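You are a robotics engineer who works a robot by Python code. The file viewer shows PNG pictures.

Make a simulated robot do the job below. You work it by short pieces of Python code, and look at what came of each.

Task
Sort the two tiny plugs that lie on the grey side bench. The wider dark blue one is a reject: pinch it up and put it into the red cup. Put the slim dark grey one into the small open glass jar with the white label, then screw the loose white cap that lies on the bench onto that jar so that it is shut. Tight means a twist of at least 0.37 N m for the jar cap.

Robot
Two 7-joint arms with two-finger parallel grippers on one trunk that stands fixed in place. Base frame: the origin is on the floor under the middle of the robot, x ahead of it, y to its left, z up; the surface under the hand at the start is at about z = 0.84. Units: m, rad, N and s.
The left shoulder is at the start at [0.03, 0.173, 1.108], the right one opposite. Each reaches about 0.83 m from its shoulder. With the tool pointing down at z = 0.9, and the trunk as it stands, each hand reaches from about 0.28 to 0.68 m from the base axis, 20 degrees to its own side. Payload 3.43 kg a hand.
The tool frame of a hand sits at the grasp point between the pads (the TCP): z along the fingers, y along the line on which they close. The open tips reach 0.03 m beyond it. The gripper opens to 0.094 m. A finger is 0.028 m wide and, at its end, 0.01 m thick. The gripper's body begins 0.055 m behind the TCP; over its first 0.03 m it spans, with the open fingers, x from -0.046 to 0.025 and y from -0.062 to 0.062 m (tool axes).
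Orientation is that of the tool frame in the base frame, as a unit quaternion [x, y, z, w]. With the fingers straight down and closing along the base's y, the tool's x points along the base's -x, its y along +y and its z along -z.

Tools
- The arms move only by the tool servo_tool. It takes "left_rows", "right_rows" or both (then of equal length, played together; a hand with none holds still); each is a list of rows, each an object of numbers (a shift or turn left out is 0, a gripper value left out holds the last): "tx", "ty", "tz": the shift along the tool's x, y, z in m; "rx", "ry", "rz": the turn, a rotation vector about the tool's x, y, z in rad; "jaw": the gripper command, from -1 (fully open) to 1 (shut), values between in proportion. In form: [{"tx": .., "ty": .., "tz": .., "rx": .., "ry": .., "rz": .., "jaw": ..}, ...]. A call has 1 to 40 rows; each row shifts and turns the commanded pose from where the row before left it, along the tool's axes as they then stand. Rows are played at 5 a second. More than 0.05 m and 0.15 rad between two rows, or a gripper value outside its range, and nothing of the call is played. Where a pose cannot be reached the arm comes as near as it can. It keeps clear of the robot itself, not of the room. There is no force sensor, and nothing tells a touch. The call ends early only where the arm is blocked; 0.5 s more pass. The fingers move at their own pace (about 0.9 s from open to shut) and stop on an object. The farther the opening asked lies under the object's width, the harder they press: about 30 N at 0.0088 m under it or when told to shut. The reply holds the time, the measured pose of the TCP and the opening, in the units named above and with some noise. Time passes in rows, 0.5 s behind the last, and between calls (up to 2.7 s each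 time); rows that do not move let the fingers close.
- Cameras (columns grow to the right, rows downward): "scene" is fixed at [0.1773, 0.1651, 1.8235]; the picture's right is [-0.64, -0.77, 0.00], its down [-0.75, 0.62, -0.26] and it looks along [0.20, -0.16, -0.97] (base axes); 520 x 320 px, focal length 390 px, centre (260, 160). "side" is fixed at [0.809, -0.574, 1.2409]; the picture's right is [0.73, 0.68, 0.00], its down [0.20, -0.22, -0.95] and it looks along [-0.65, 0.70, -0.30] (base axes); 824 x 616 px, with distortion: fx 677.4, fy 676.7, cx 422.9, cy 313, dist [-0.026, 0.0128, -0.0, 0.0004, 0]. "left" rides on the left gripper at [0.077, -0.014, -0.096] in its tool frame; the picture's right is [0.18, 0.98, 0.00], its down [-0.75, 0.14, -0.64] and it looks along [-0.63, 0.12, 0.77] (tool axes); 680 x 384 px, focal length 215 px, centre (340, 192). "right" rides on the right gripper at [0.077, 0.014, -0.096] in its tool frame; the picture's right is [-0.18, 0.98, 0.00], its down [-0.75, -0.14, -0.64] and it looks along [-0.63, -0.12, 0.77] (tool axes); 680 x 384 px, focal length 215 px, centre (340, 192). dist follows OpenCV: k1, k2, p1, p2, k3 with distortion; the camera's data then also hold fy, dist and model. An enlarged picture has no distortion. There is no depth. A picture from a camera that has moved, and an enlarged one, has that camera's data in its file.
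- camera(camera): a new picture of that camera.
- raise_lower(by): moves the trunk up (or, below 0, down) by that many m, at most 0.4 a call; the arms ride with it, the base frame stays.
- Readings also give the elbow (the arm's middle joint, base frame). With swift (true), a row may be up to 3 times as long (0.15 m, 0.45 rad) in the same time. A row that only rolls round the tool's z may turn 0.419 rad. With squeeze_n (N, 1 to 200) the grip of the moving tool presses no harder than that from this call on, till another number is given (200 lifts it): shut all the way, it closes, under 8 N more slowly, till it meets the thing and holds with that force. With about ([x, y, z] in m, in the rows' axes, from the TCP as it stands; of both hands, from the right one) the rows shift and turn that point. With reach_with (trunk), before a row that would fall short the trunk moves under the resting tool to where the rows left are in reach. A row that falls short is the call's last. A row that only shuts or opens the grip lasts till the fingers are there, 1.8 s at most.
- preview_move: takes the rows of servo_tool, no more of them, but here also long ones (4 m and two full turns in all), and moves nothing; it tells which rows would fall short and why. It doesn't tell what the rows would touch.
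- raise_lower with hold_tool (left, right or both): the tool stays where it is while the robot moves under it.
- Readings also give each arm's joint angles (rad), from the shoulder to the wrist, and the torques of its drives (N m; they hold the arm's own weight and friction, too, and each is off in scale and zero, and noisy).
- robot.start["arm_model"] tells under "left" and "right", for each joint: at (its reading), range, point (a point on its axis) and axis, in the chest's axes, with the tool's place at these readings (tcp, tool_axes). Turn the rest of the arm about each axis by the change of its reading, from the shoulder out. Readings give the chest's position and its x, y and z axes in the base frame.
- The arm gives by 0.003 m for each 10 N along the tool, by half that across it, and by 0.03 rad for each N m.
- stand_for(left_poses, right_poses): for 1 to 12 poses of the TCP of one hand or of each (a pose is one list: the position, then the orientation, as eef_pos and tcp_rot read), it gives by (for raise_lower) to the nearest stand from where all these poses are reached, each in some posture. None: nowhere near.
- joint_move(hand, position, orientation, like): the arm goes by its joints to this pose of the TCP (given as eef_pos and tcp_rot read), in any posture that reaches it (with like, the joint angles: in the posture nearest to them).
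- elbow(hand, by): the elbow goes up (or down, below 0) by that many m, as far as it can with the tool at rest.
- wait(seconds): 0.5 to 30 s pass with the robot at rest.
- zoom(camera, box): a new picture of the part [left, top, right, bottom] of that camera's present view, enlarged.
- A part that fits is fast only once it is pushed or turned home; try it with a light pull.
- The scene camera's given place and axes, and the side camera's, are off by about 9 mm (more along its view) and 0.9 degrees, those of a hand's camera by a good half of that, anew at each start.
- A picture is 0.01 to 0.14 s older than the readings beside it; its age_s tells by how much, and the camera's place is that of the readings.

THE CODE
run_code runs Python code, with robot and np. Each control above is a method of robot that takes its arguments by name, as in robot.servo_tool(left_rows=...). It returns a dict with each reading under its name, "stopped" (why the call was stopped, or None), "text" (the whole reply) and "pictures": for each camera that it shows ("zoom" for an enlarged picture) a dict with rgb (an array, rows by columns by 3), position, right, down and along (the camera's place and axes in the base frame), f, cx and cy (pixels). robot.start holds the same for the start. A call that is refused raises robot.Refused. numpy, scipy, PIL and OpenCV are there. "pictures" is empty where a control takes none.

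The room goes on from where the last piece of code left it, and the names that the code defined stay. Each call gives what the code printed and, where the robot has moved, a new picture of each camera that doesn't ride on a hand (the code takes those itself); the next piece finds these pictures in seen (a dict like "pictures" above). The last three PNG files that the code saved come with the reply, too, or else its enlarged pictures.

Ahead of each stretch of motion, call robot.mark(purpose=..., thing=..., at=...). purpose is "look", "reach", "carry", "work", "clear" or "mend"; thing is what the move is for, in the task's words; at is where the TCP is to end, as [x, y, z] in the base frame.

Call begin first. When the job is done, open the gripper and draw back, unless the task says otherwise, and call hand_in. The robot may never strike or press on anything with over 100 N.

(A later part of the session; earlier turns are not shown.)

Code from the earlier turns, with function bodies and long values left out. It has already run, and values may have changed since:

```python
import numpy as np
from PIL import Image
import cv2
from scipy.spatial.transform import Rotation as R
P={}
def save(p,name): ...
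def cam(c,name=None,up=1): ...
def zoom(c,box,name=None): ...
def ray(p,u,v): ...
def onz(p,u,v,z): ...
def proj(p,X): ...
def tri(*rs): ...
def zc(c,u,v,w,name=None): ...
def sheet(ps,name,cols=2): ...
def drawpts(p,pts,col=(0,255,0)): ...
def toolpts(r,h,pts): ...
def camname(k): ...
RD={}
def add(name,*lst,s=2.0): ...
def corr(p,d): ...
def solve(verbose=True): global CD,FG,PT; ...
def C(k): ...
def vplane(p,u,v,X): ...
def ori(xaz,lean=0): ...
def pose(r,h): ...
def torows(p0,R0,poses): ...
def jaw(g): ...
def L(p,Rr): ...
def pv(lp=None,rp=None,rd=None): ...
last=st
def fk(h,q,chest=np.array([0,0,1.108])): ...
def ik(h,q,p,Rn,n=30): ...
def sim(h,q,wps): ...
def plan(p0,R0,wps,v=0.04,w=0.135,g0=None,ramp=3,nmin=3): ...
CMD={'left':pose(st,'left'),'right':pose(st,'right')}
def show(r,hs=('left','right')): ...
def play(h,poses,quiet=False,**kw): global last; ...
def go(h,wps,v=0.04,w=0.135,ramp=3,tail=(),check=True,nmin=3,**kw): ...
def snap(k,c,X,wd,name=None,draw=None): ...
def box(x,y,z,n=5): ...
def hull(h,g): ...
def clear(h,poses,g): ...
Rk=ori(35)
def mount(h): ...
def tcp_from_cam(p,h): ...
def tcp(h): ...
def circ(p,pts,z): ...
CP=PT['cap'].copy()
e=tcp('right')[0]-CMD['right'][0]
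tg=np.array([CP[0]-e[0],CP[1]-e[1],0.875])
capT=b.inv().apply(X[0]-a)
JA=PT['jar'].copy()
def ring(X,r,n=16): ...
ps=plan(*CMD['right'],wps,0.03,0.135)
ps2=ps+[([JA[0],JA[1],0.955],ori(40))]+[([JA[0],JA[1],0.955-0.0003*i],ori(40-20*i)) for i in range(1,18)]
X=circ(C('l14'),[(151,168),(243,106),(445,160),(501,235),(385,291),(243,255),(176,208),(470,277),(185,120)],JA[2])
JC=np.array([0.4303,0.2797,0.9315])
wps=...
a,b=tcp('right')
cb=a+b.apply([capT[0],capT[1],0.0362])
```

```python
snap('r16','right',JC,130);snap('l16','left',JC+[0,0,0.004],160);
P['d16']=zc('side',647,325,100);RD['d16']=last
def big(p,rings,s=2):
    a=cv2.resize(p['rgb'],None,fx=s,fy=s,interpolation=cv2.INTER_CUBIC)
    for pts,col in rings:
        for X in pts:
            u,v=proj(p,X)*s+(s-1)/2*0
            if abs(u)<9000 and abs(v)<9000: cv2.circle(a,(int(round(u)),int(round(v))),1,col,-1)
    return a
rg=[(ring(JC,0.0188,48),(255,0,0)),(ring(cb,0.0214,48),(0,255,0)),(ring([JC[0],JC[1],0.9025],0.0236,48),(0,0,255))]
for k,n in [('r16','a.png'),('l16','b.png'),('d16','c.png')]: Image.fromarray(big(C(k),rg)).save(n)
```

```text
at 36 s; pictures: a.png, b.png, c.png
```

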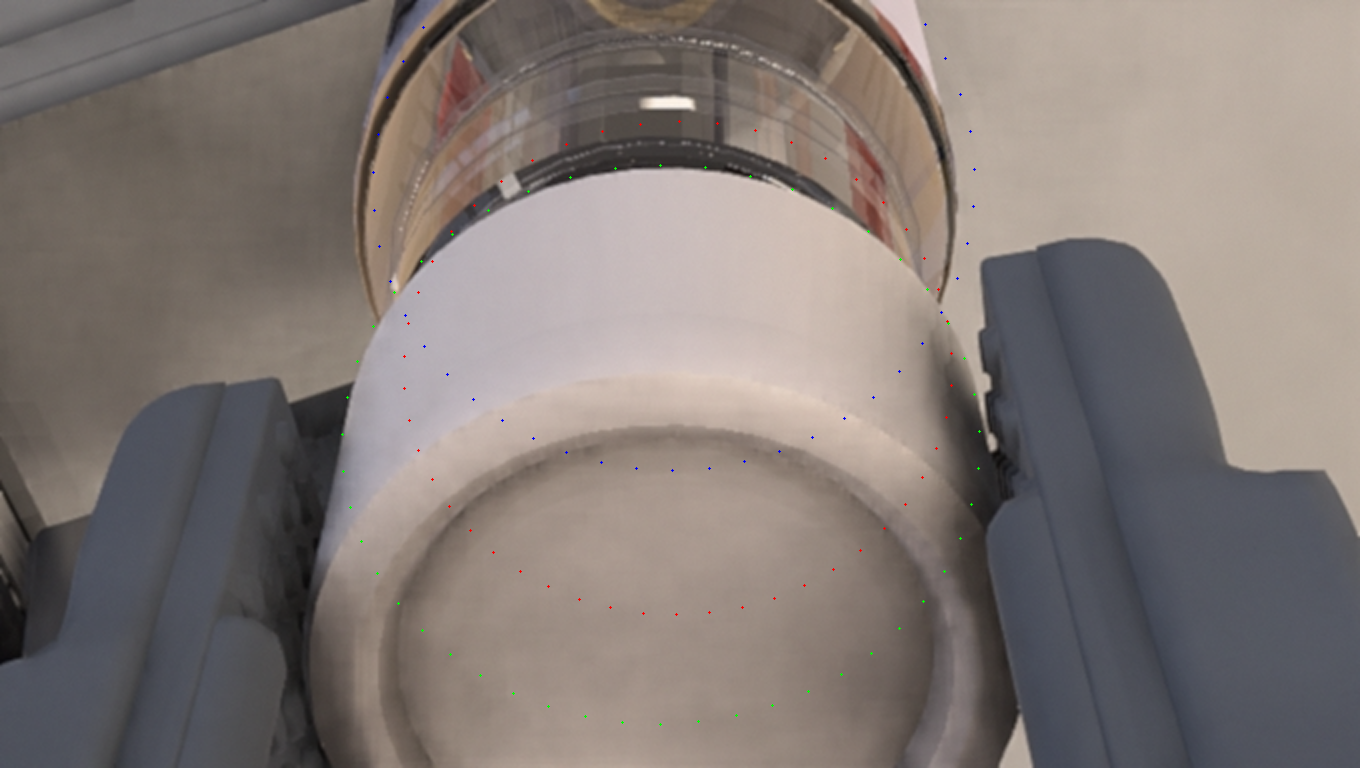

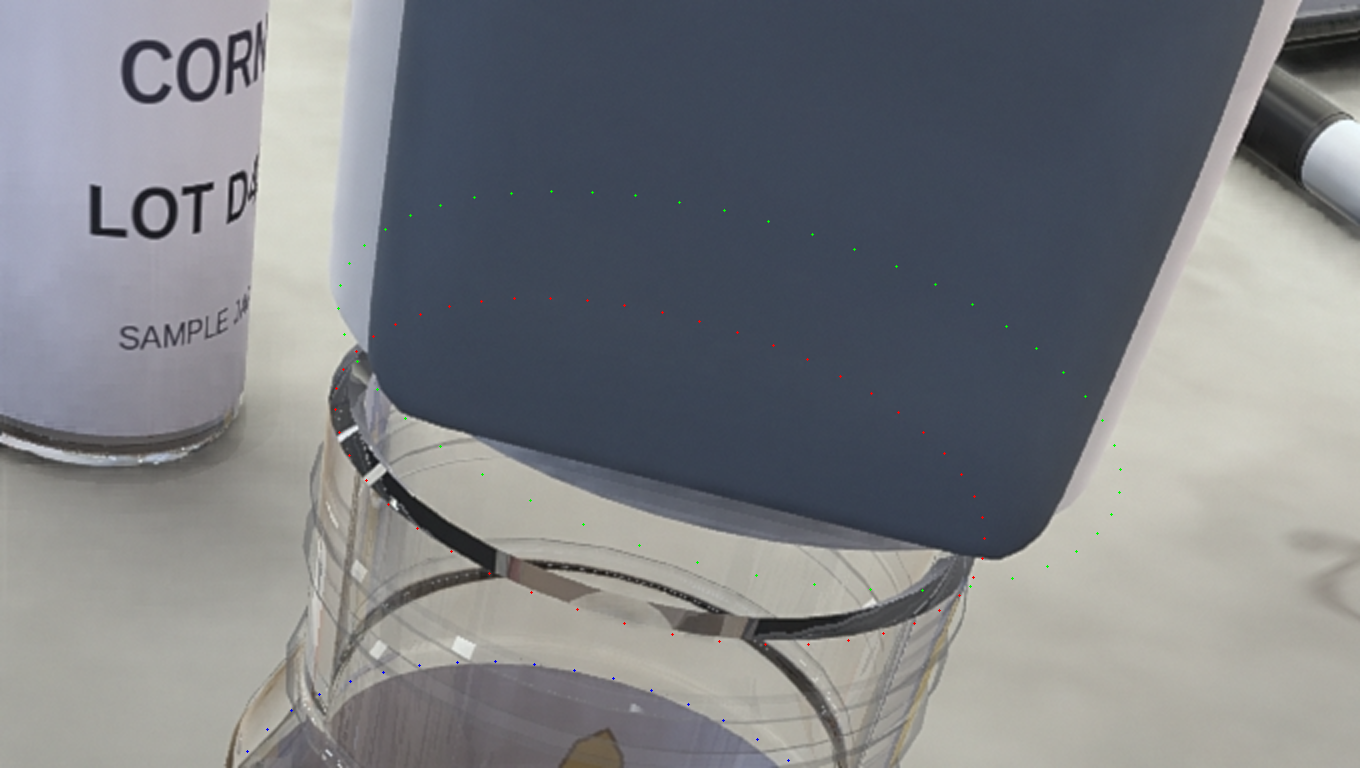

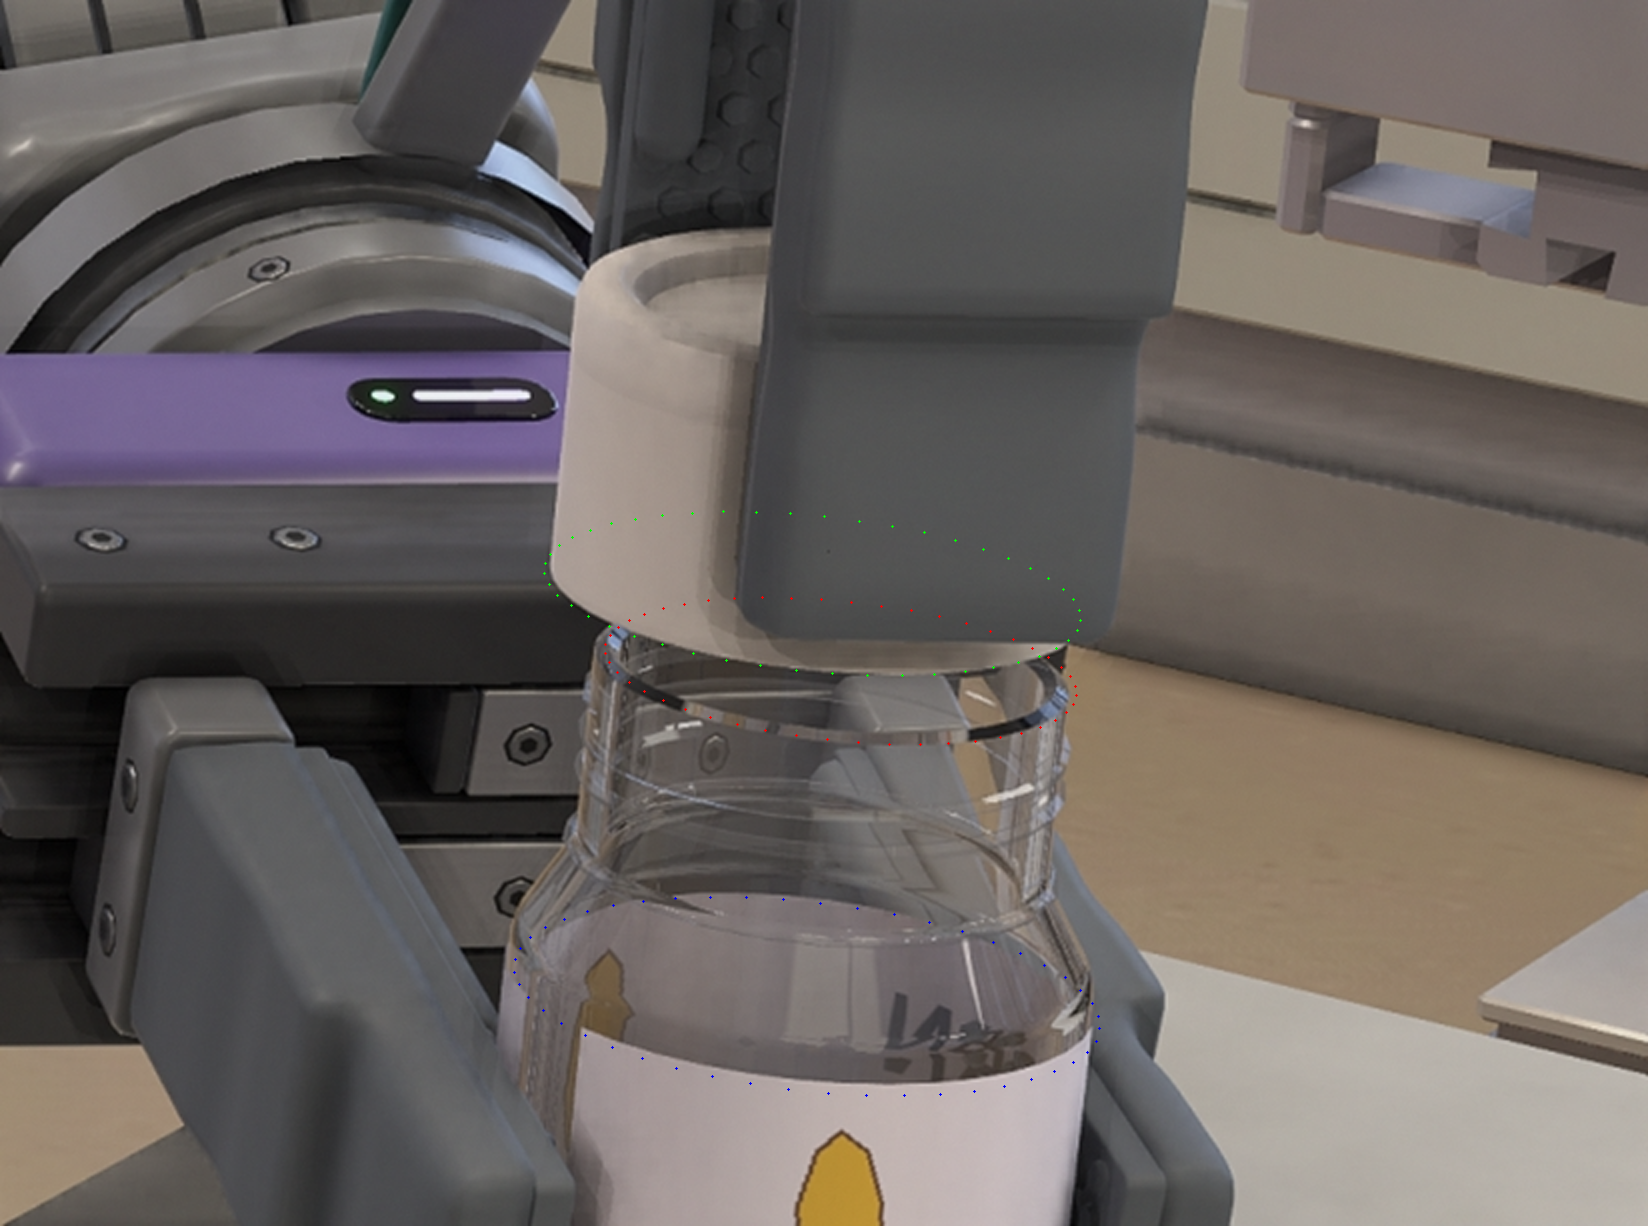

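```python
c=C('l14c');print('corn cap bottom',(vplane(c,275,42,PT['corn'])+vplane(c,404,60,PT['corn']))/2)
p,Rn=CMD['right'];q=p+[0.0016,0.0009,0]
def state():
    a,b=tcp('right');al,bl=tcp('left')
    print('R',a,'err',a-CMD['right'][0],(CMD['right'][1].inv()*b).as_rotvec(),'gap',last['right_finger_gap'],'q7',last['right_joint angles'][6],'tq',last['right_joint torques'])
    print('L',al,(bl*CMD['left'][1].inv()).as_rotvec(),'gap',last['left_finger_gap'],'tq',last['left_joint torques'])
    return a,b
state()
r=play('right',[(q+[0,0,-0.002],Rn),(q+[0,0,-0.005],Rn),(q+[0,0,-0.008],Rn),(q+[0,0,-0.011],Rn)])
a,b=state()
snap('r17','right',JC,200);snap('l17','left',JC,230);P['d17']=zc('side',647,330,120);RD['d17']=last
sheet([P[k] for k in ['r17','l17','d17']],'a.png')
```

```text
corn cap bottom [0.6038 0.2002 0.9135]
R [0.4276 0.2793 0.974 ] err [-0.0027 -0.0004 -0.    ] [0.0002 0.0018 0.0014] gap 0.0422 q7 -2.737 tq [-5.86, -19.04, 2.83, -4.2, -0.08, -0.16, 0.02]
L [0.4194 0.2912 0.8832] [ 0.0007  0.003  -0.0051] gap 0.0451 tq [-3.11, -13.62, 3.58, 0.47, 0.12, 1.15, 0.0]
4 rows
t 37.1 stopped None
right [0.4316 0.2817 0.9644] err [-0.0003  0.0011  0.0014] [ 0.0012  0.0026 -0.004 ] gap 0.0422 
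  q [-0.667, 1.456, 0.557, 0.681, -0.798, 1.422, -2.738] tq [-5.58, -19.06, 2.96, -3.94, -0.1, -0.2, 0.06] elbow [0.2741, 0.0268, 1.1876]
chest [-0.0003, -0.0004, 1.1075]
R [0.4305 0.2803 0.9637] err [-0.0014 -0.0003  0.0007] [0.0018 0.0004 0.0006] gap 0.0422 q7 -2.738 tq [-5.58, -19.06, 2.96, -3.94, -0.1, -0.2, 0.06]
L [0.4194 0.2911 0.8832] [ 0.0008  0.0031 -0.0052] gap 0.0451 tq [-3.02, -13.93, 3.59, 0.52, 0.11, 1.15, -0.01]
at 37 s; pictures: scene, side, a.png
```

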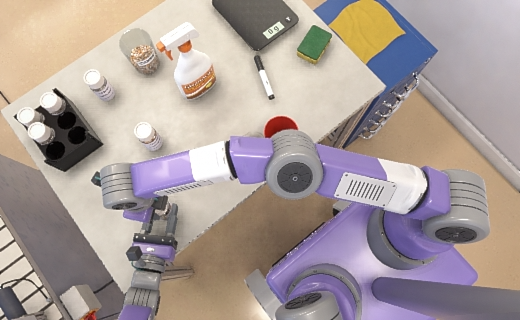

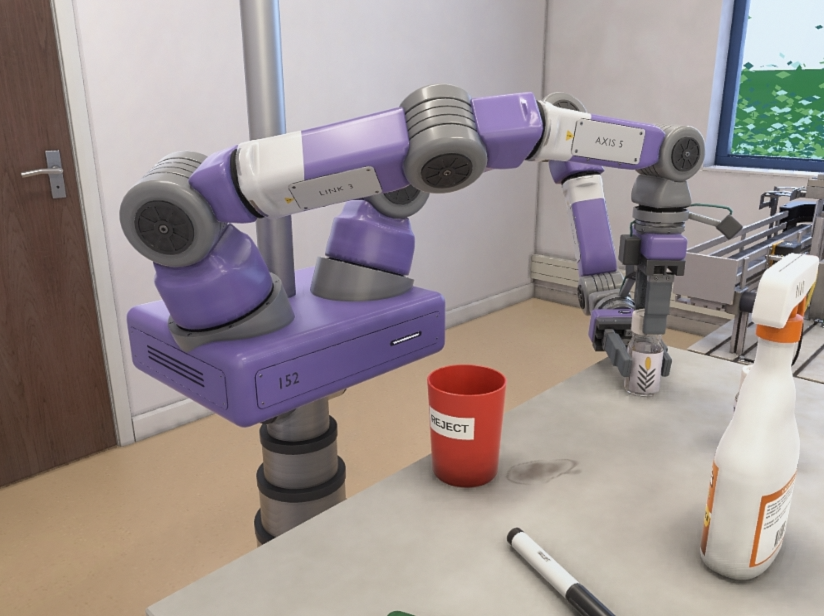

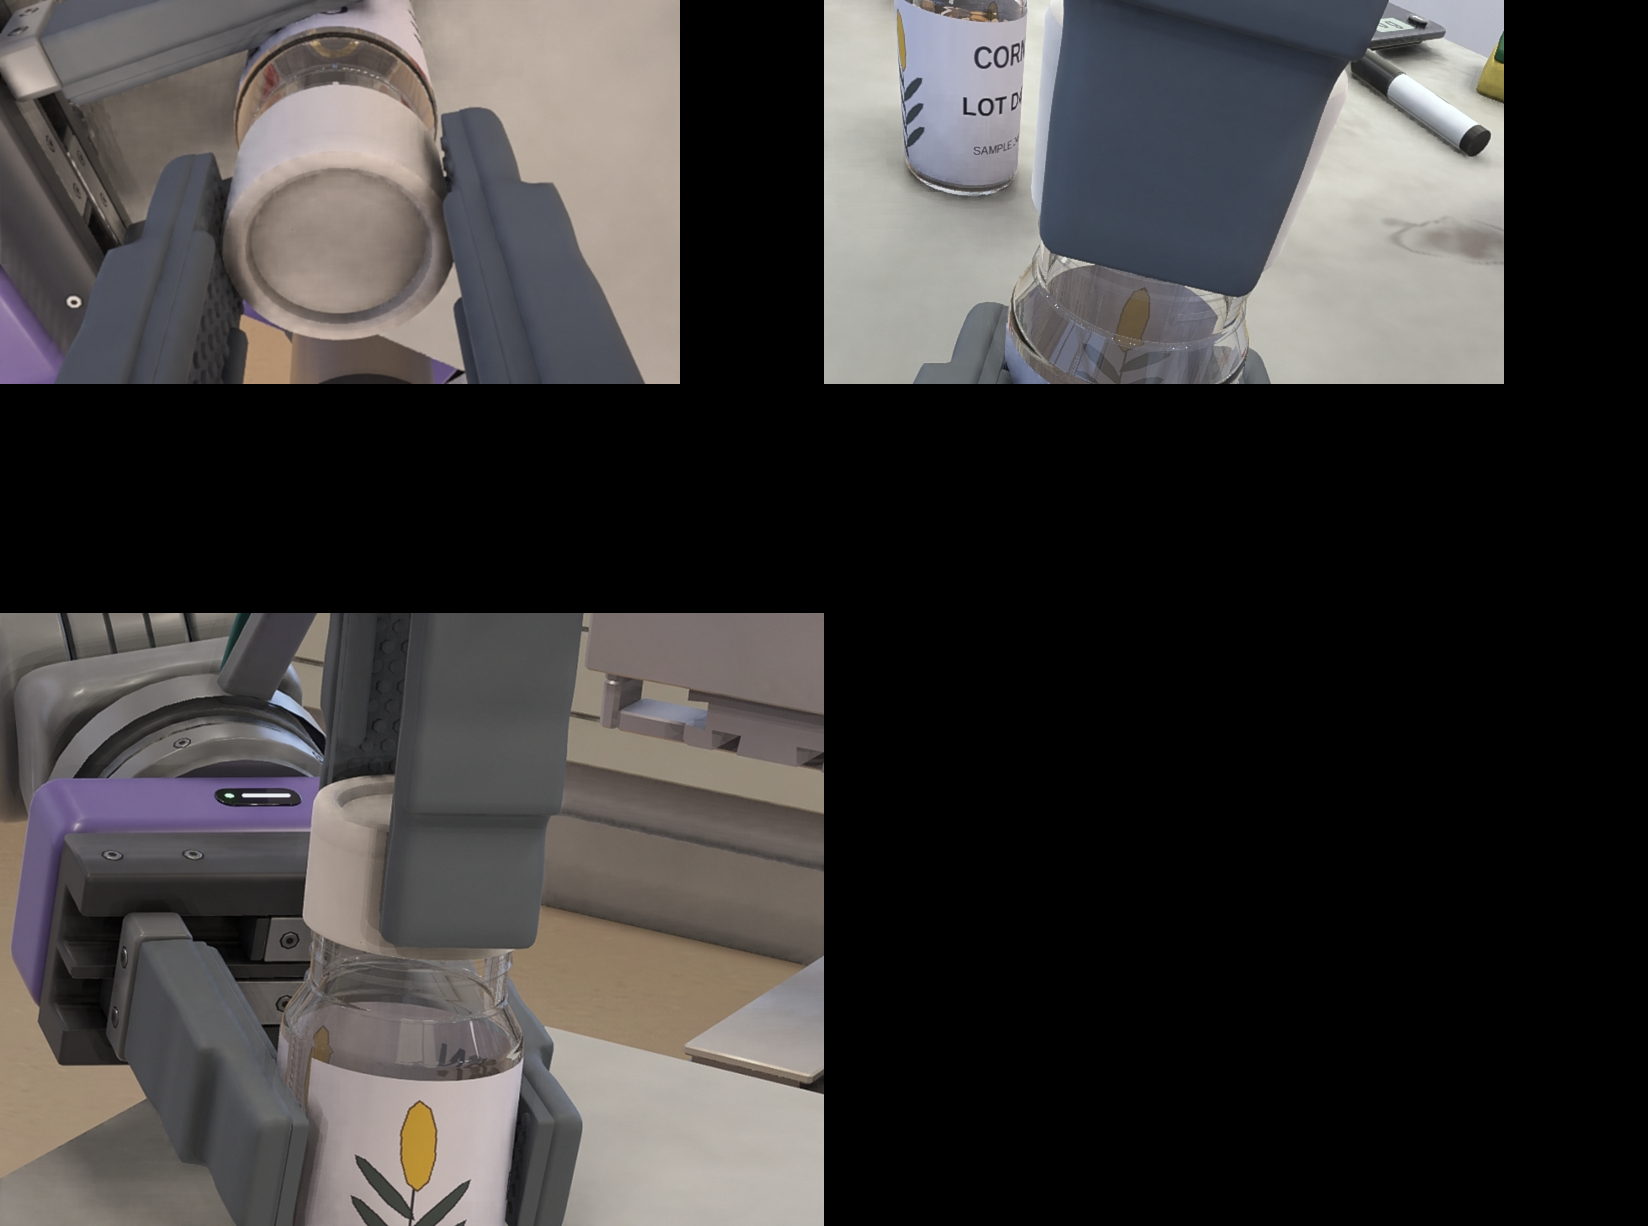

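```python
p,Rn=CMD['right'];q=p+[-0.0007,0,0]
r=play('right',[(q+[0,0,-0.003*i],Rn) for i in (1,2,3,3.7)],quiet=True)
a,b=state()
snap('r18','right',JC,200);snap('l18','left',JC,230);P['d18']=zc('side',647,330,120);RD['d18']=last
sheet([P[k] for k in ['r18','l18','d18']],'a.png')
```

```text
R [0.4297 0.2812 0.9558] err [-0.0015  0.0006  0.0039] [0.001  0.0011 0.001 ] gap 0.0422 q7 -2.737 tq [-4.82, -15.65, 2.14, -3.6, -0.1, -0.38, 0.01]
L [0.4195 0.2913 0.8832] [ 0.0011  0.0032 -0.0048] gap 0.0451 tq [-3.49, -13.35, 3.67, 0.8, -0.12, 1.37, -0.03]
at 38 s; pictures: scene, side, a.png
```

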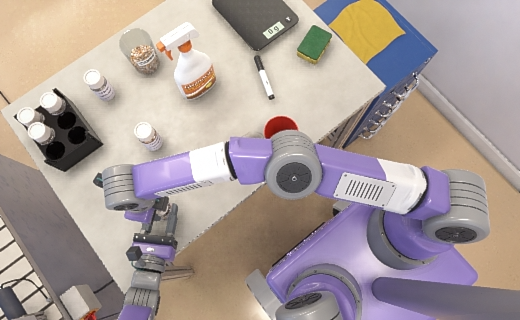

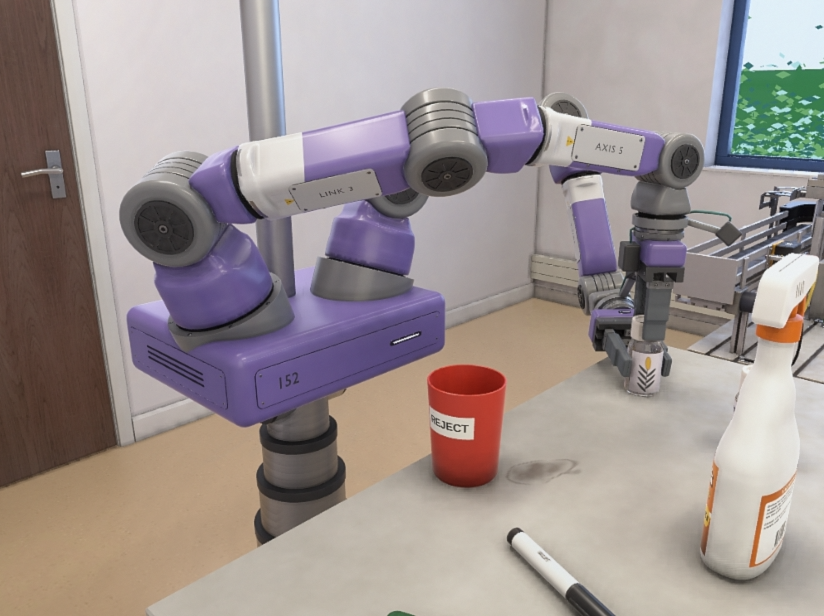

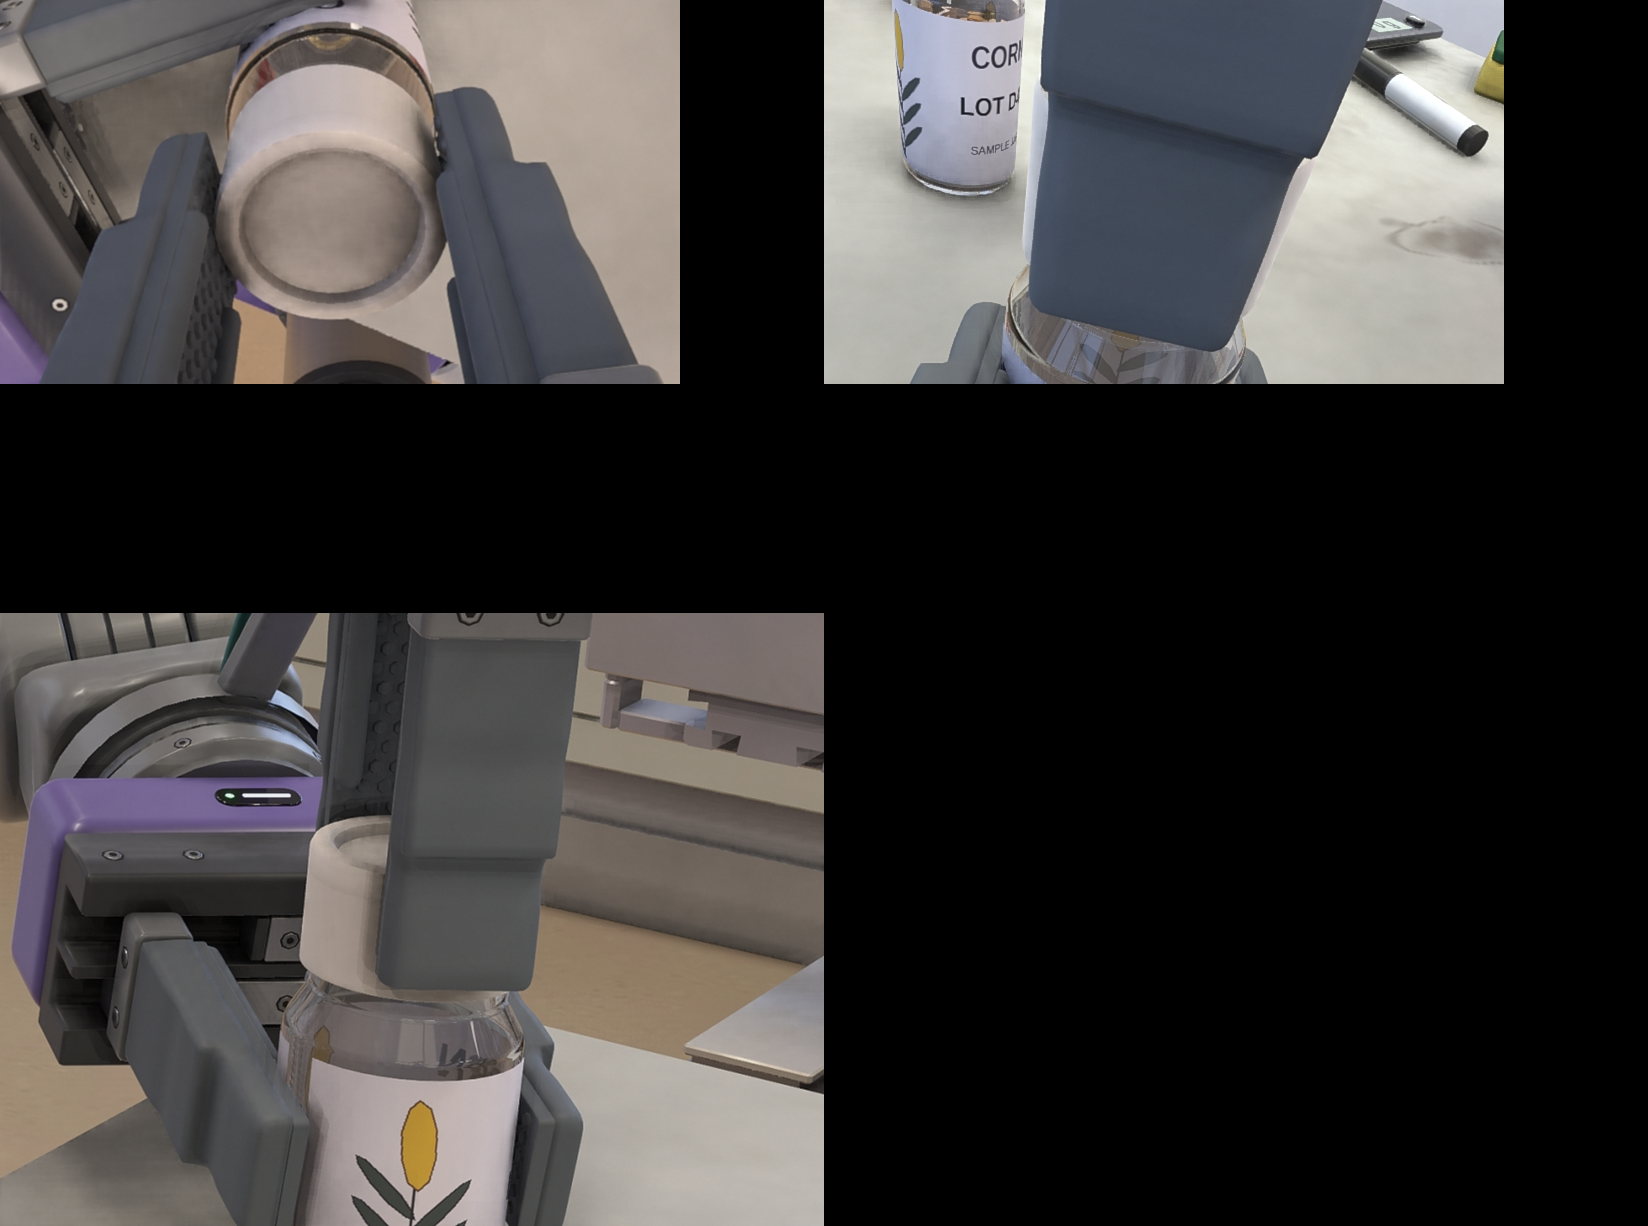

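```python
turned=0.0
def screw(ang,dz,step=0.145,**kw):
    global turned
    p,Rn=CMD['right'];n=int(np.ceil(abs(ang)/step-1e-6))
    poses=[(p+[0,0,-dz*i/n],Rn*R.from_rotvec([0,0,ang*i/n])) for i in range(1,n+1)]
    r=play('right',poses,quiet=True,**kw);turned+=ang
    print('turned',round(np.degrees(turned)),'t',r['time']);return state()
robot.mark(purpose='work',thing='white cap, screw it onto the jar',at=[0.430,0.280,0.951])
a,b=screw(np.pi,0.0012)
snap('r19','right',JC,260);snap('l19','left',JC,230);P['d19']=zc('side',647,345,140);RD['d19']=last
sheet([P[k] for k in ['r19','l19','d19']],'a.png')
```

```text
turned 180 t 42.8
R [0.4301 0.2808 0.9522] err [-0.0011  0.0002  0.0015] [ 0.0039  0.0056 -0.0046] gap 0.0422 q7 0.264 tq [-5.08, -15.66, 0.22, -5.35, -0.02, -0.71, -0.03]
L [0.4189 0.2885 0.8838] [-0.0023  0.0054 -0.0048] gap 0.0451 tq [-3.61, -13.29, 3.92, 1.52, -0.39, 1.58, -0.1]
at 43 s; pictures: scene, side, a.png
```

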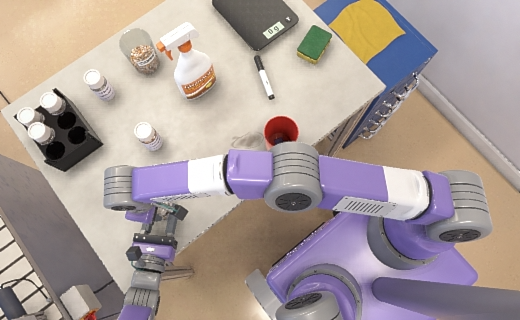

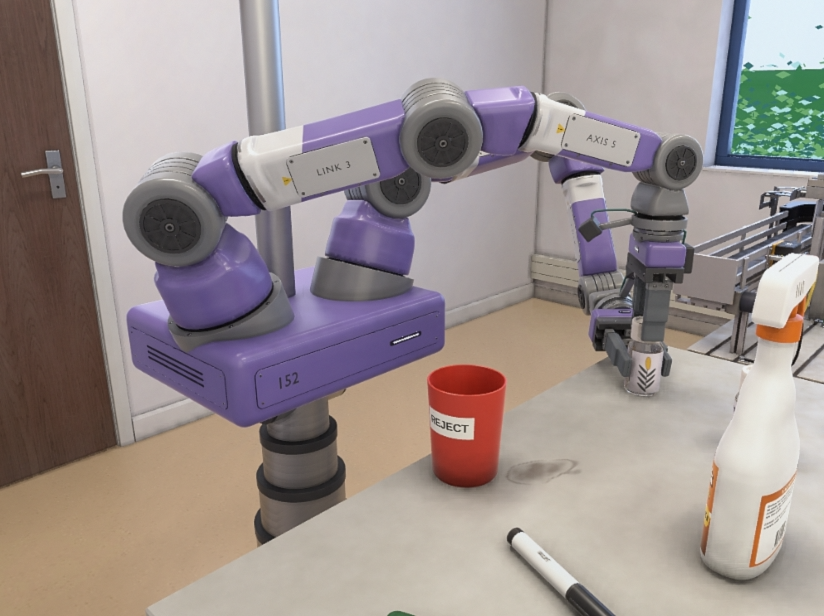

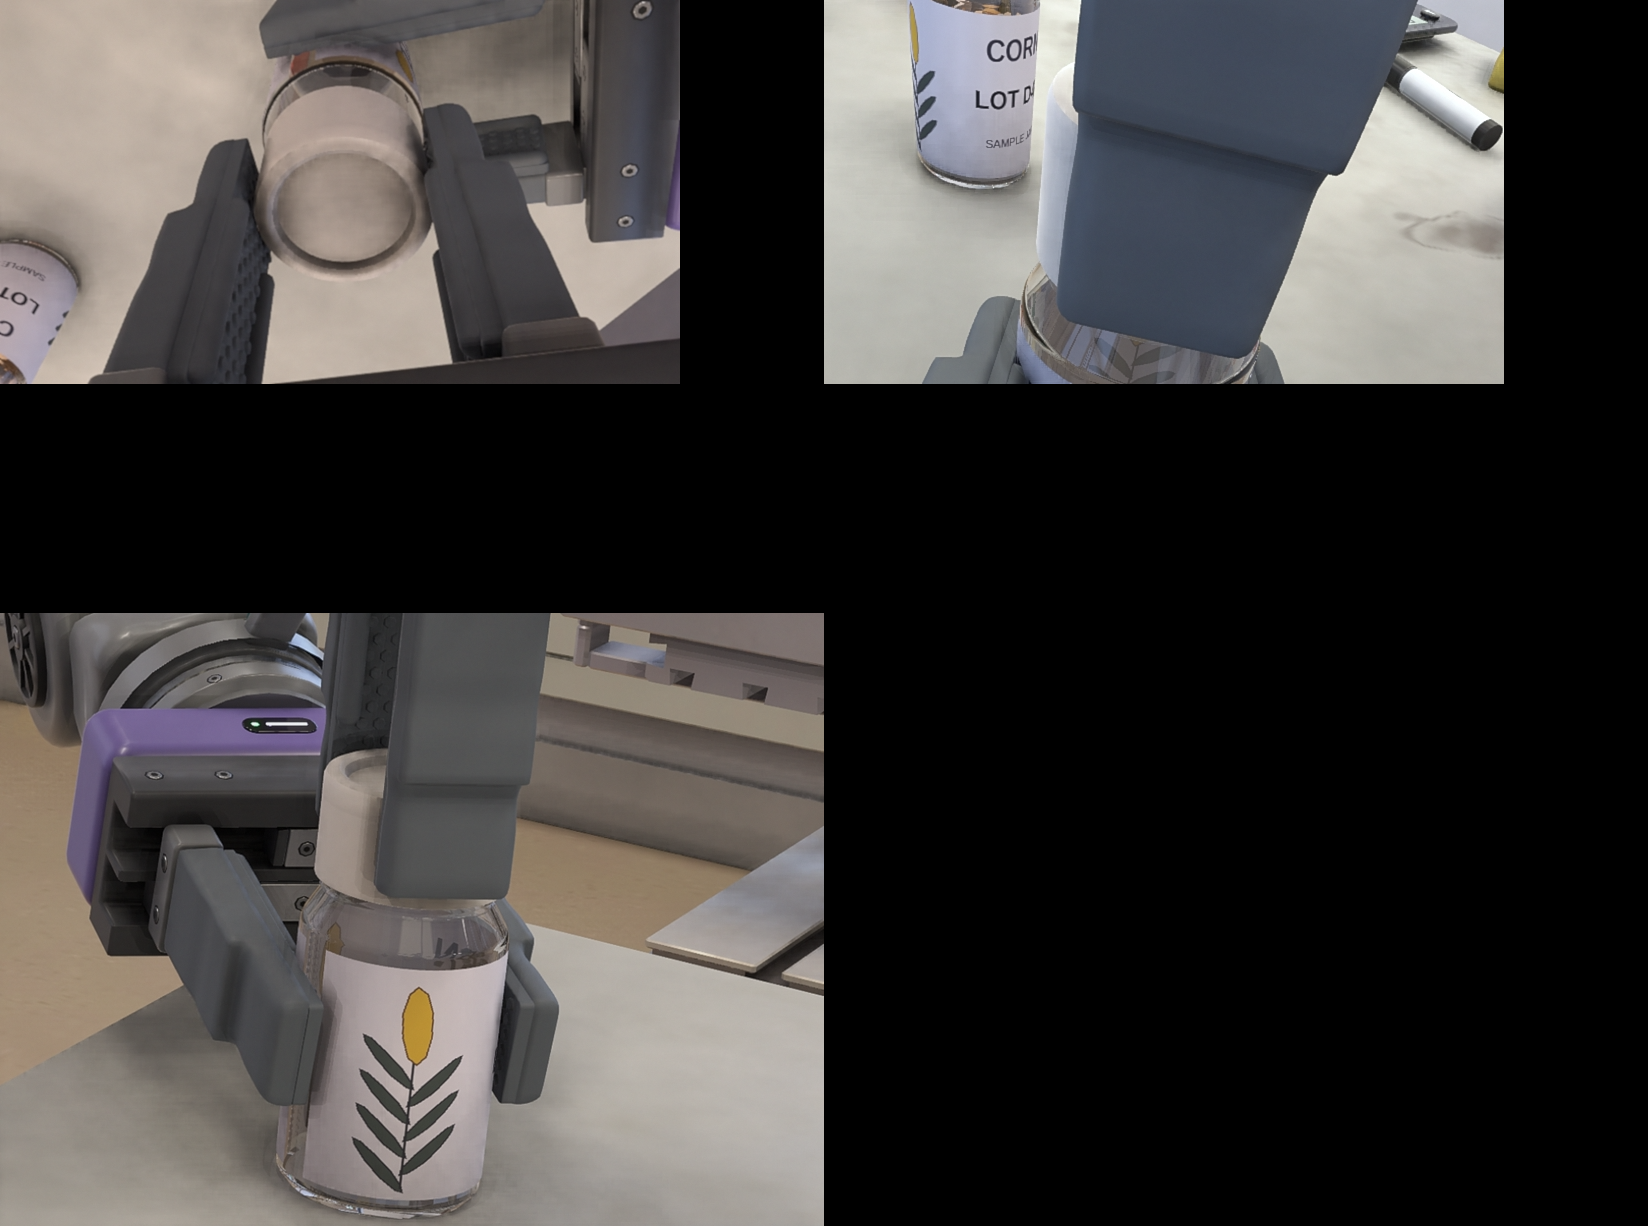

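```python
for ang in (75,25):
    a,b=screw(np.radians(ang),0.004*ang/360)
    if abs(last['right_joint torques'][6])>0.2: break
snap('r20','right',JC,260);snap('l20','left',JC,230);P['d20']=zc('side',647,345,140);RD['d20']=last
sheet([P[k] for k in ['r20','l20','d20']],'a.png')
```

```text
turned 255 t 45.3
R [0.4298 0.2806 0.9514] err [-0.0014 -0.      0.0016] [ 0.004   0.0027 -0.0059] gap 0.0422 q7 1.511 tq [-5.02, -15.87, 0.5, -5.32, 0.15, -0.75, 0.04]
L [0.419  0.2884 0.8838] [-0.0012  0.0033 -0.005 ] gap 0.0451 tq [-3.74, -13.41, 3.76, 1.6, -0.37, 1.53, 0.0]
turned 280 t 46.4
R [0.4288 0.2809 0.9526] err [-0.0024  0.0003  0.003 ] [ 0.006  -0.0015 -0.0024] gap 0.0422 q7 1.925 tq [-4.23, -15.17, -0.74, -5.09, -0.06, -0.94, 0.03]
L [0.4191 0.2884 0.8838] [-0.0016  0.0039 -0.0044] gap 0.0451 tq [-3.87, -14.18, 3.66, 2.13, -0.37, 1.44, -0.04]
at 46 s; pictures: scene, side, a.png
```

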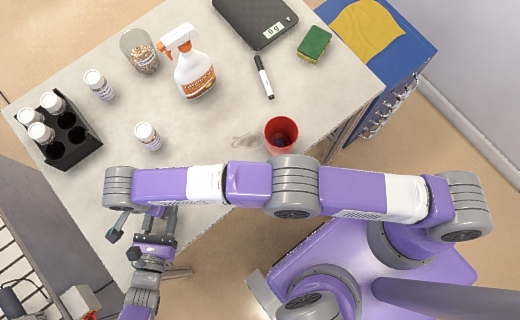

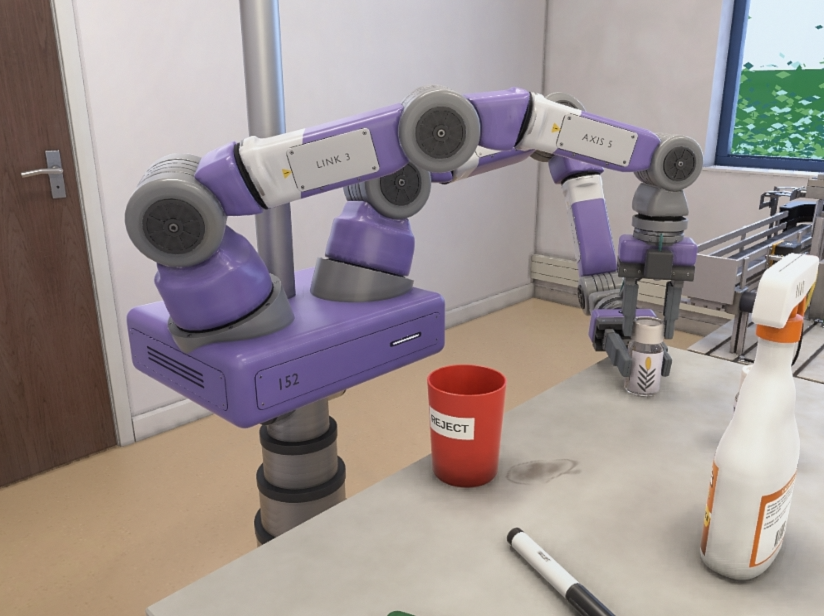

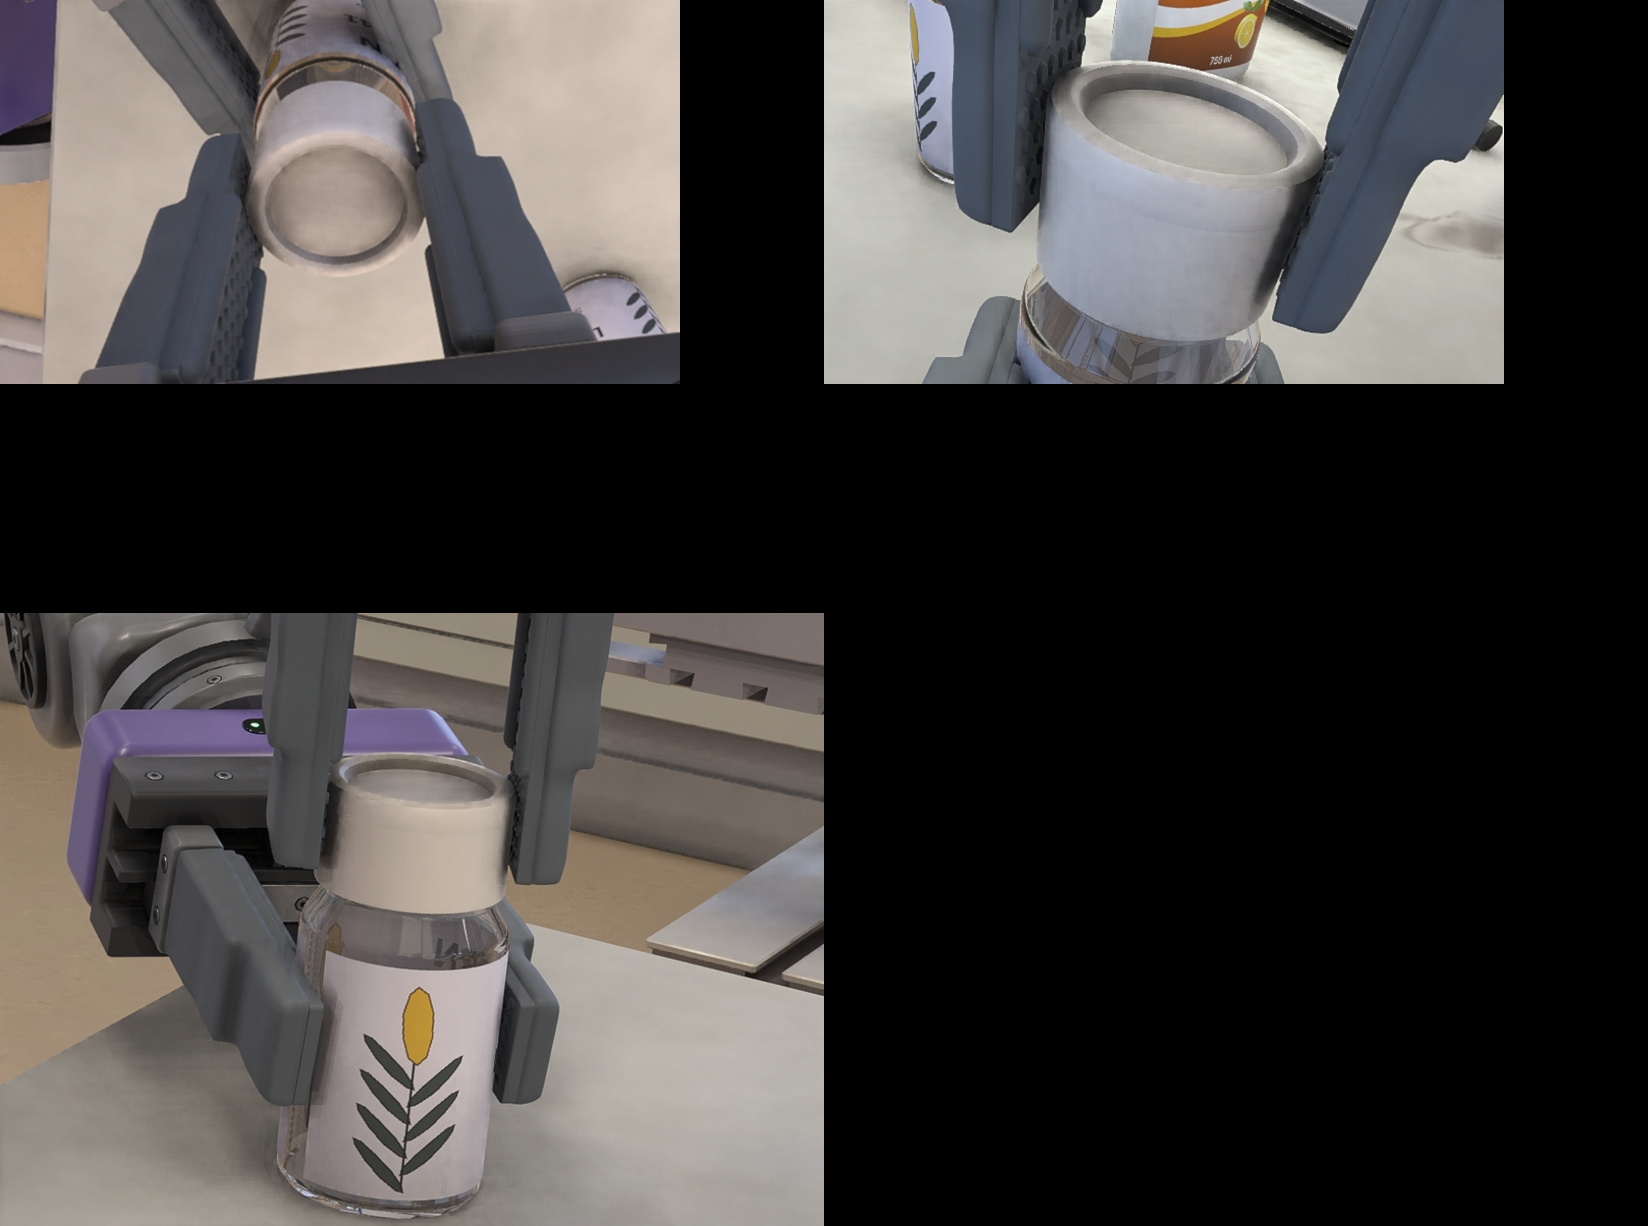

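```python
for ang in (20,20,20):
    if last['right_joint angles'][6]+np.radians(ang)*0.97>2.97: break
    a,b=screw(np.radians(ang),0.003*ang/360)
    if abs(last['right_joint torques'][6])>0.2: break
snap('r21','right',JC,260);snap('l21','left',JC,230);P['d21']=zc('side',647,345,140);RD['d21']=last
sheet([P[k] for k in ['r21','l21','d21']],'a.png')
```

```text
turned 300 t 47.3
R [0.4305 0.2797 0.9515] err [-0.0007 -0.0009  0.0021] [ 0.0022  0.003  -0.0046] gap 0.0422 q7 2.251 tq [-4.56, -15.12, -0.81, -3.98, 0.01, -0.29, 0.03]
L [0.4192 0.2902 0.8842] [-0.0001  0.0011 -0.0051] gap 0.0451 tq [-3.18, -13.48, 3.77, 1.3, -0.1, 1.4, 0.0]
turned 320 t 48.3
R [0.4309 0.2809 0.9518] err [-0.0003  0.0003  0.0025] [ 0.0016  0.0044 -0.0098] gap 0.0422 q7 2.576 tq [-4.77, -14.62, -0.74, -4.49, 0.06, -0.23, 0.04]
L [0.4192 0.2902 0.8841] [-0.0008  0.001  -0.0053] gap 0.0451 tq [-3.17, -13.48, 3.72, 1.16, -0.08, 1.43, 0.06]
turned 340 t 49.3
R [0.4305 0.2802 0.9511] err [-0.0007 -0.0004  0.002 ] [ 0.0026  0.0029 -0.012 ] gap 0.0422 q7 2.899 tq [-4.8, -14.87, -1.01, -4.2, 0.05, -0.38, 0.25]
L [0.4196 0.2895 0.8833] [ 0.0004  0.0014 -0.0109] gap 0.0451 tq [-3.67, -13.73, 3.44, 1.19, -0.12, 1.48, 0.11]
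at 49 s; pictures: scene, side, a.png
```

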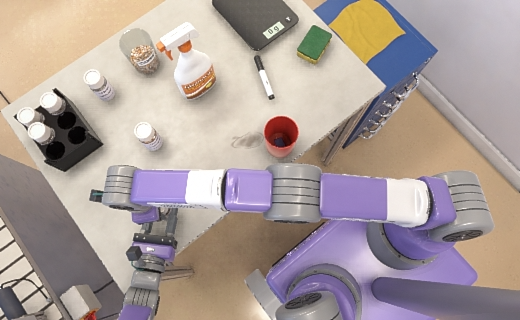

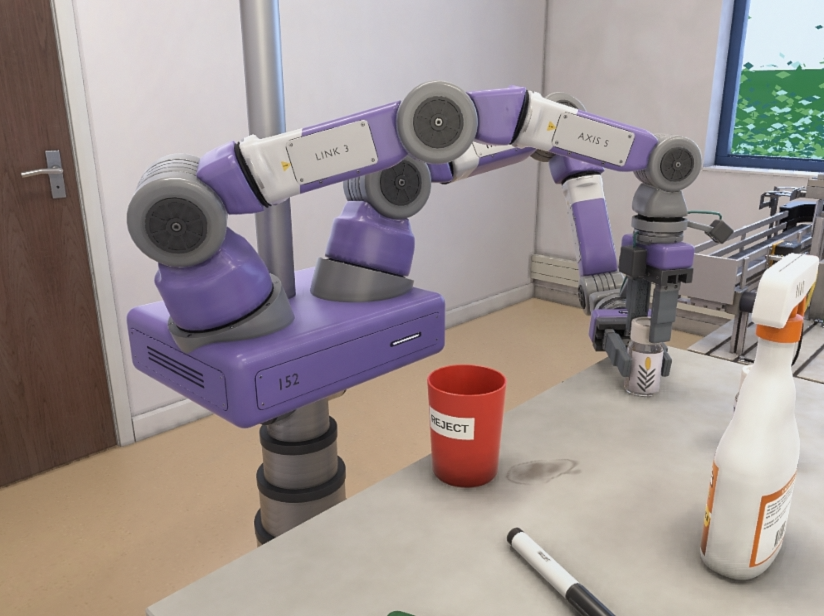

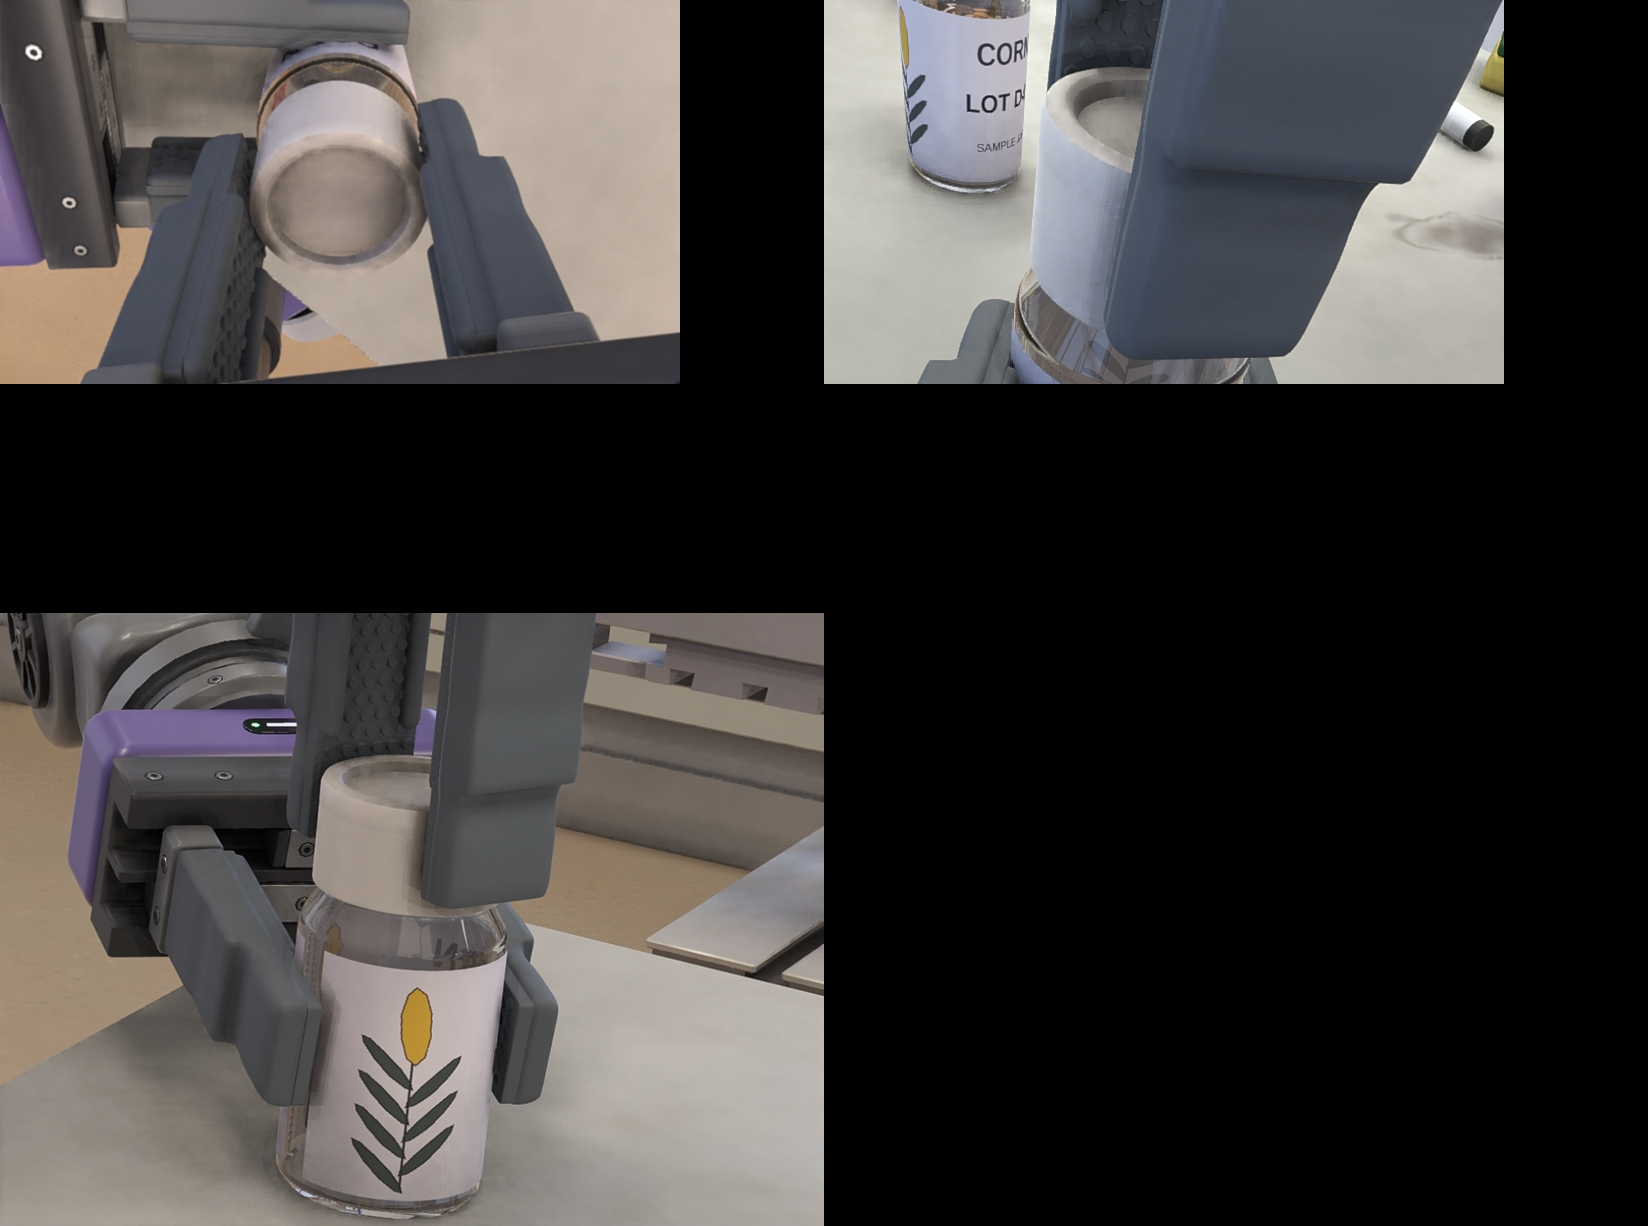

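```python
for d in (5,8,10,14,18,24,30):
    n=int(np.ceil(d/5));print(d,robot.preview_move(right_rows=[dict(rz=float(np.radians(d)/n))]*n)['text'])
```

```text
5 every row is in reach
8 every row is in reach
10 every row is in reach
14 every row is in reach
18 every row is in reach
24 every row is in reach
30 right hand would fall short: row 6 (row 6: joint 7 at its end (1 is at the shoulder); short by 0.001 m and 0.087 rad; another posture of the arm reaches the last pose; with reach_with the robot looks for a place from which the rows are in reach)
at 49 s; pictures: scene, side
```

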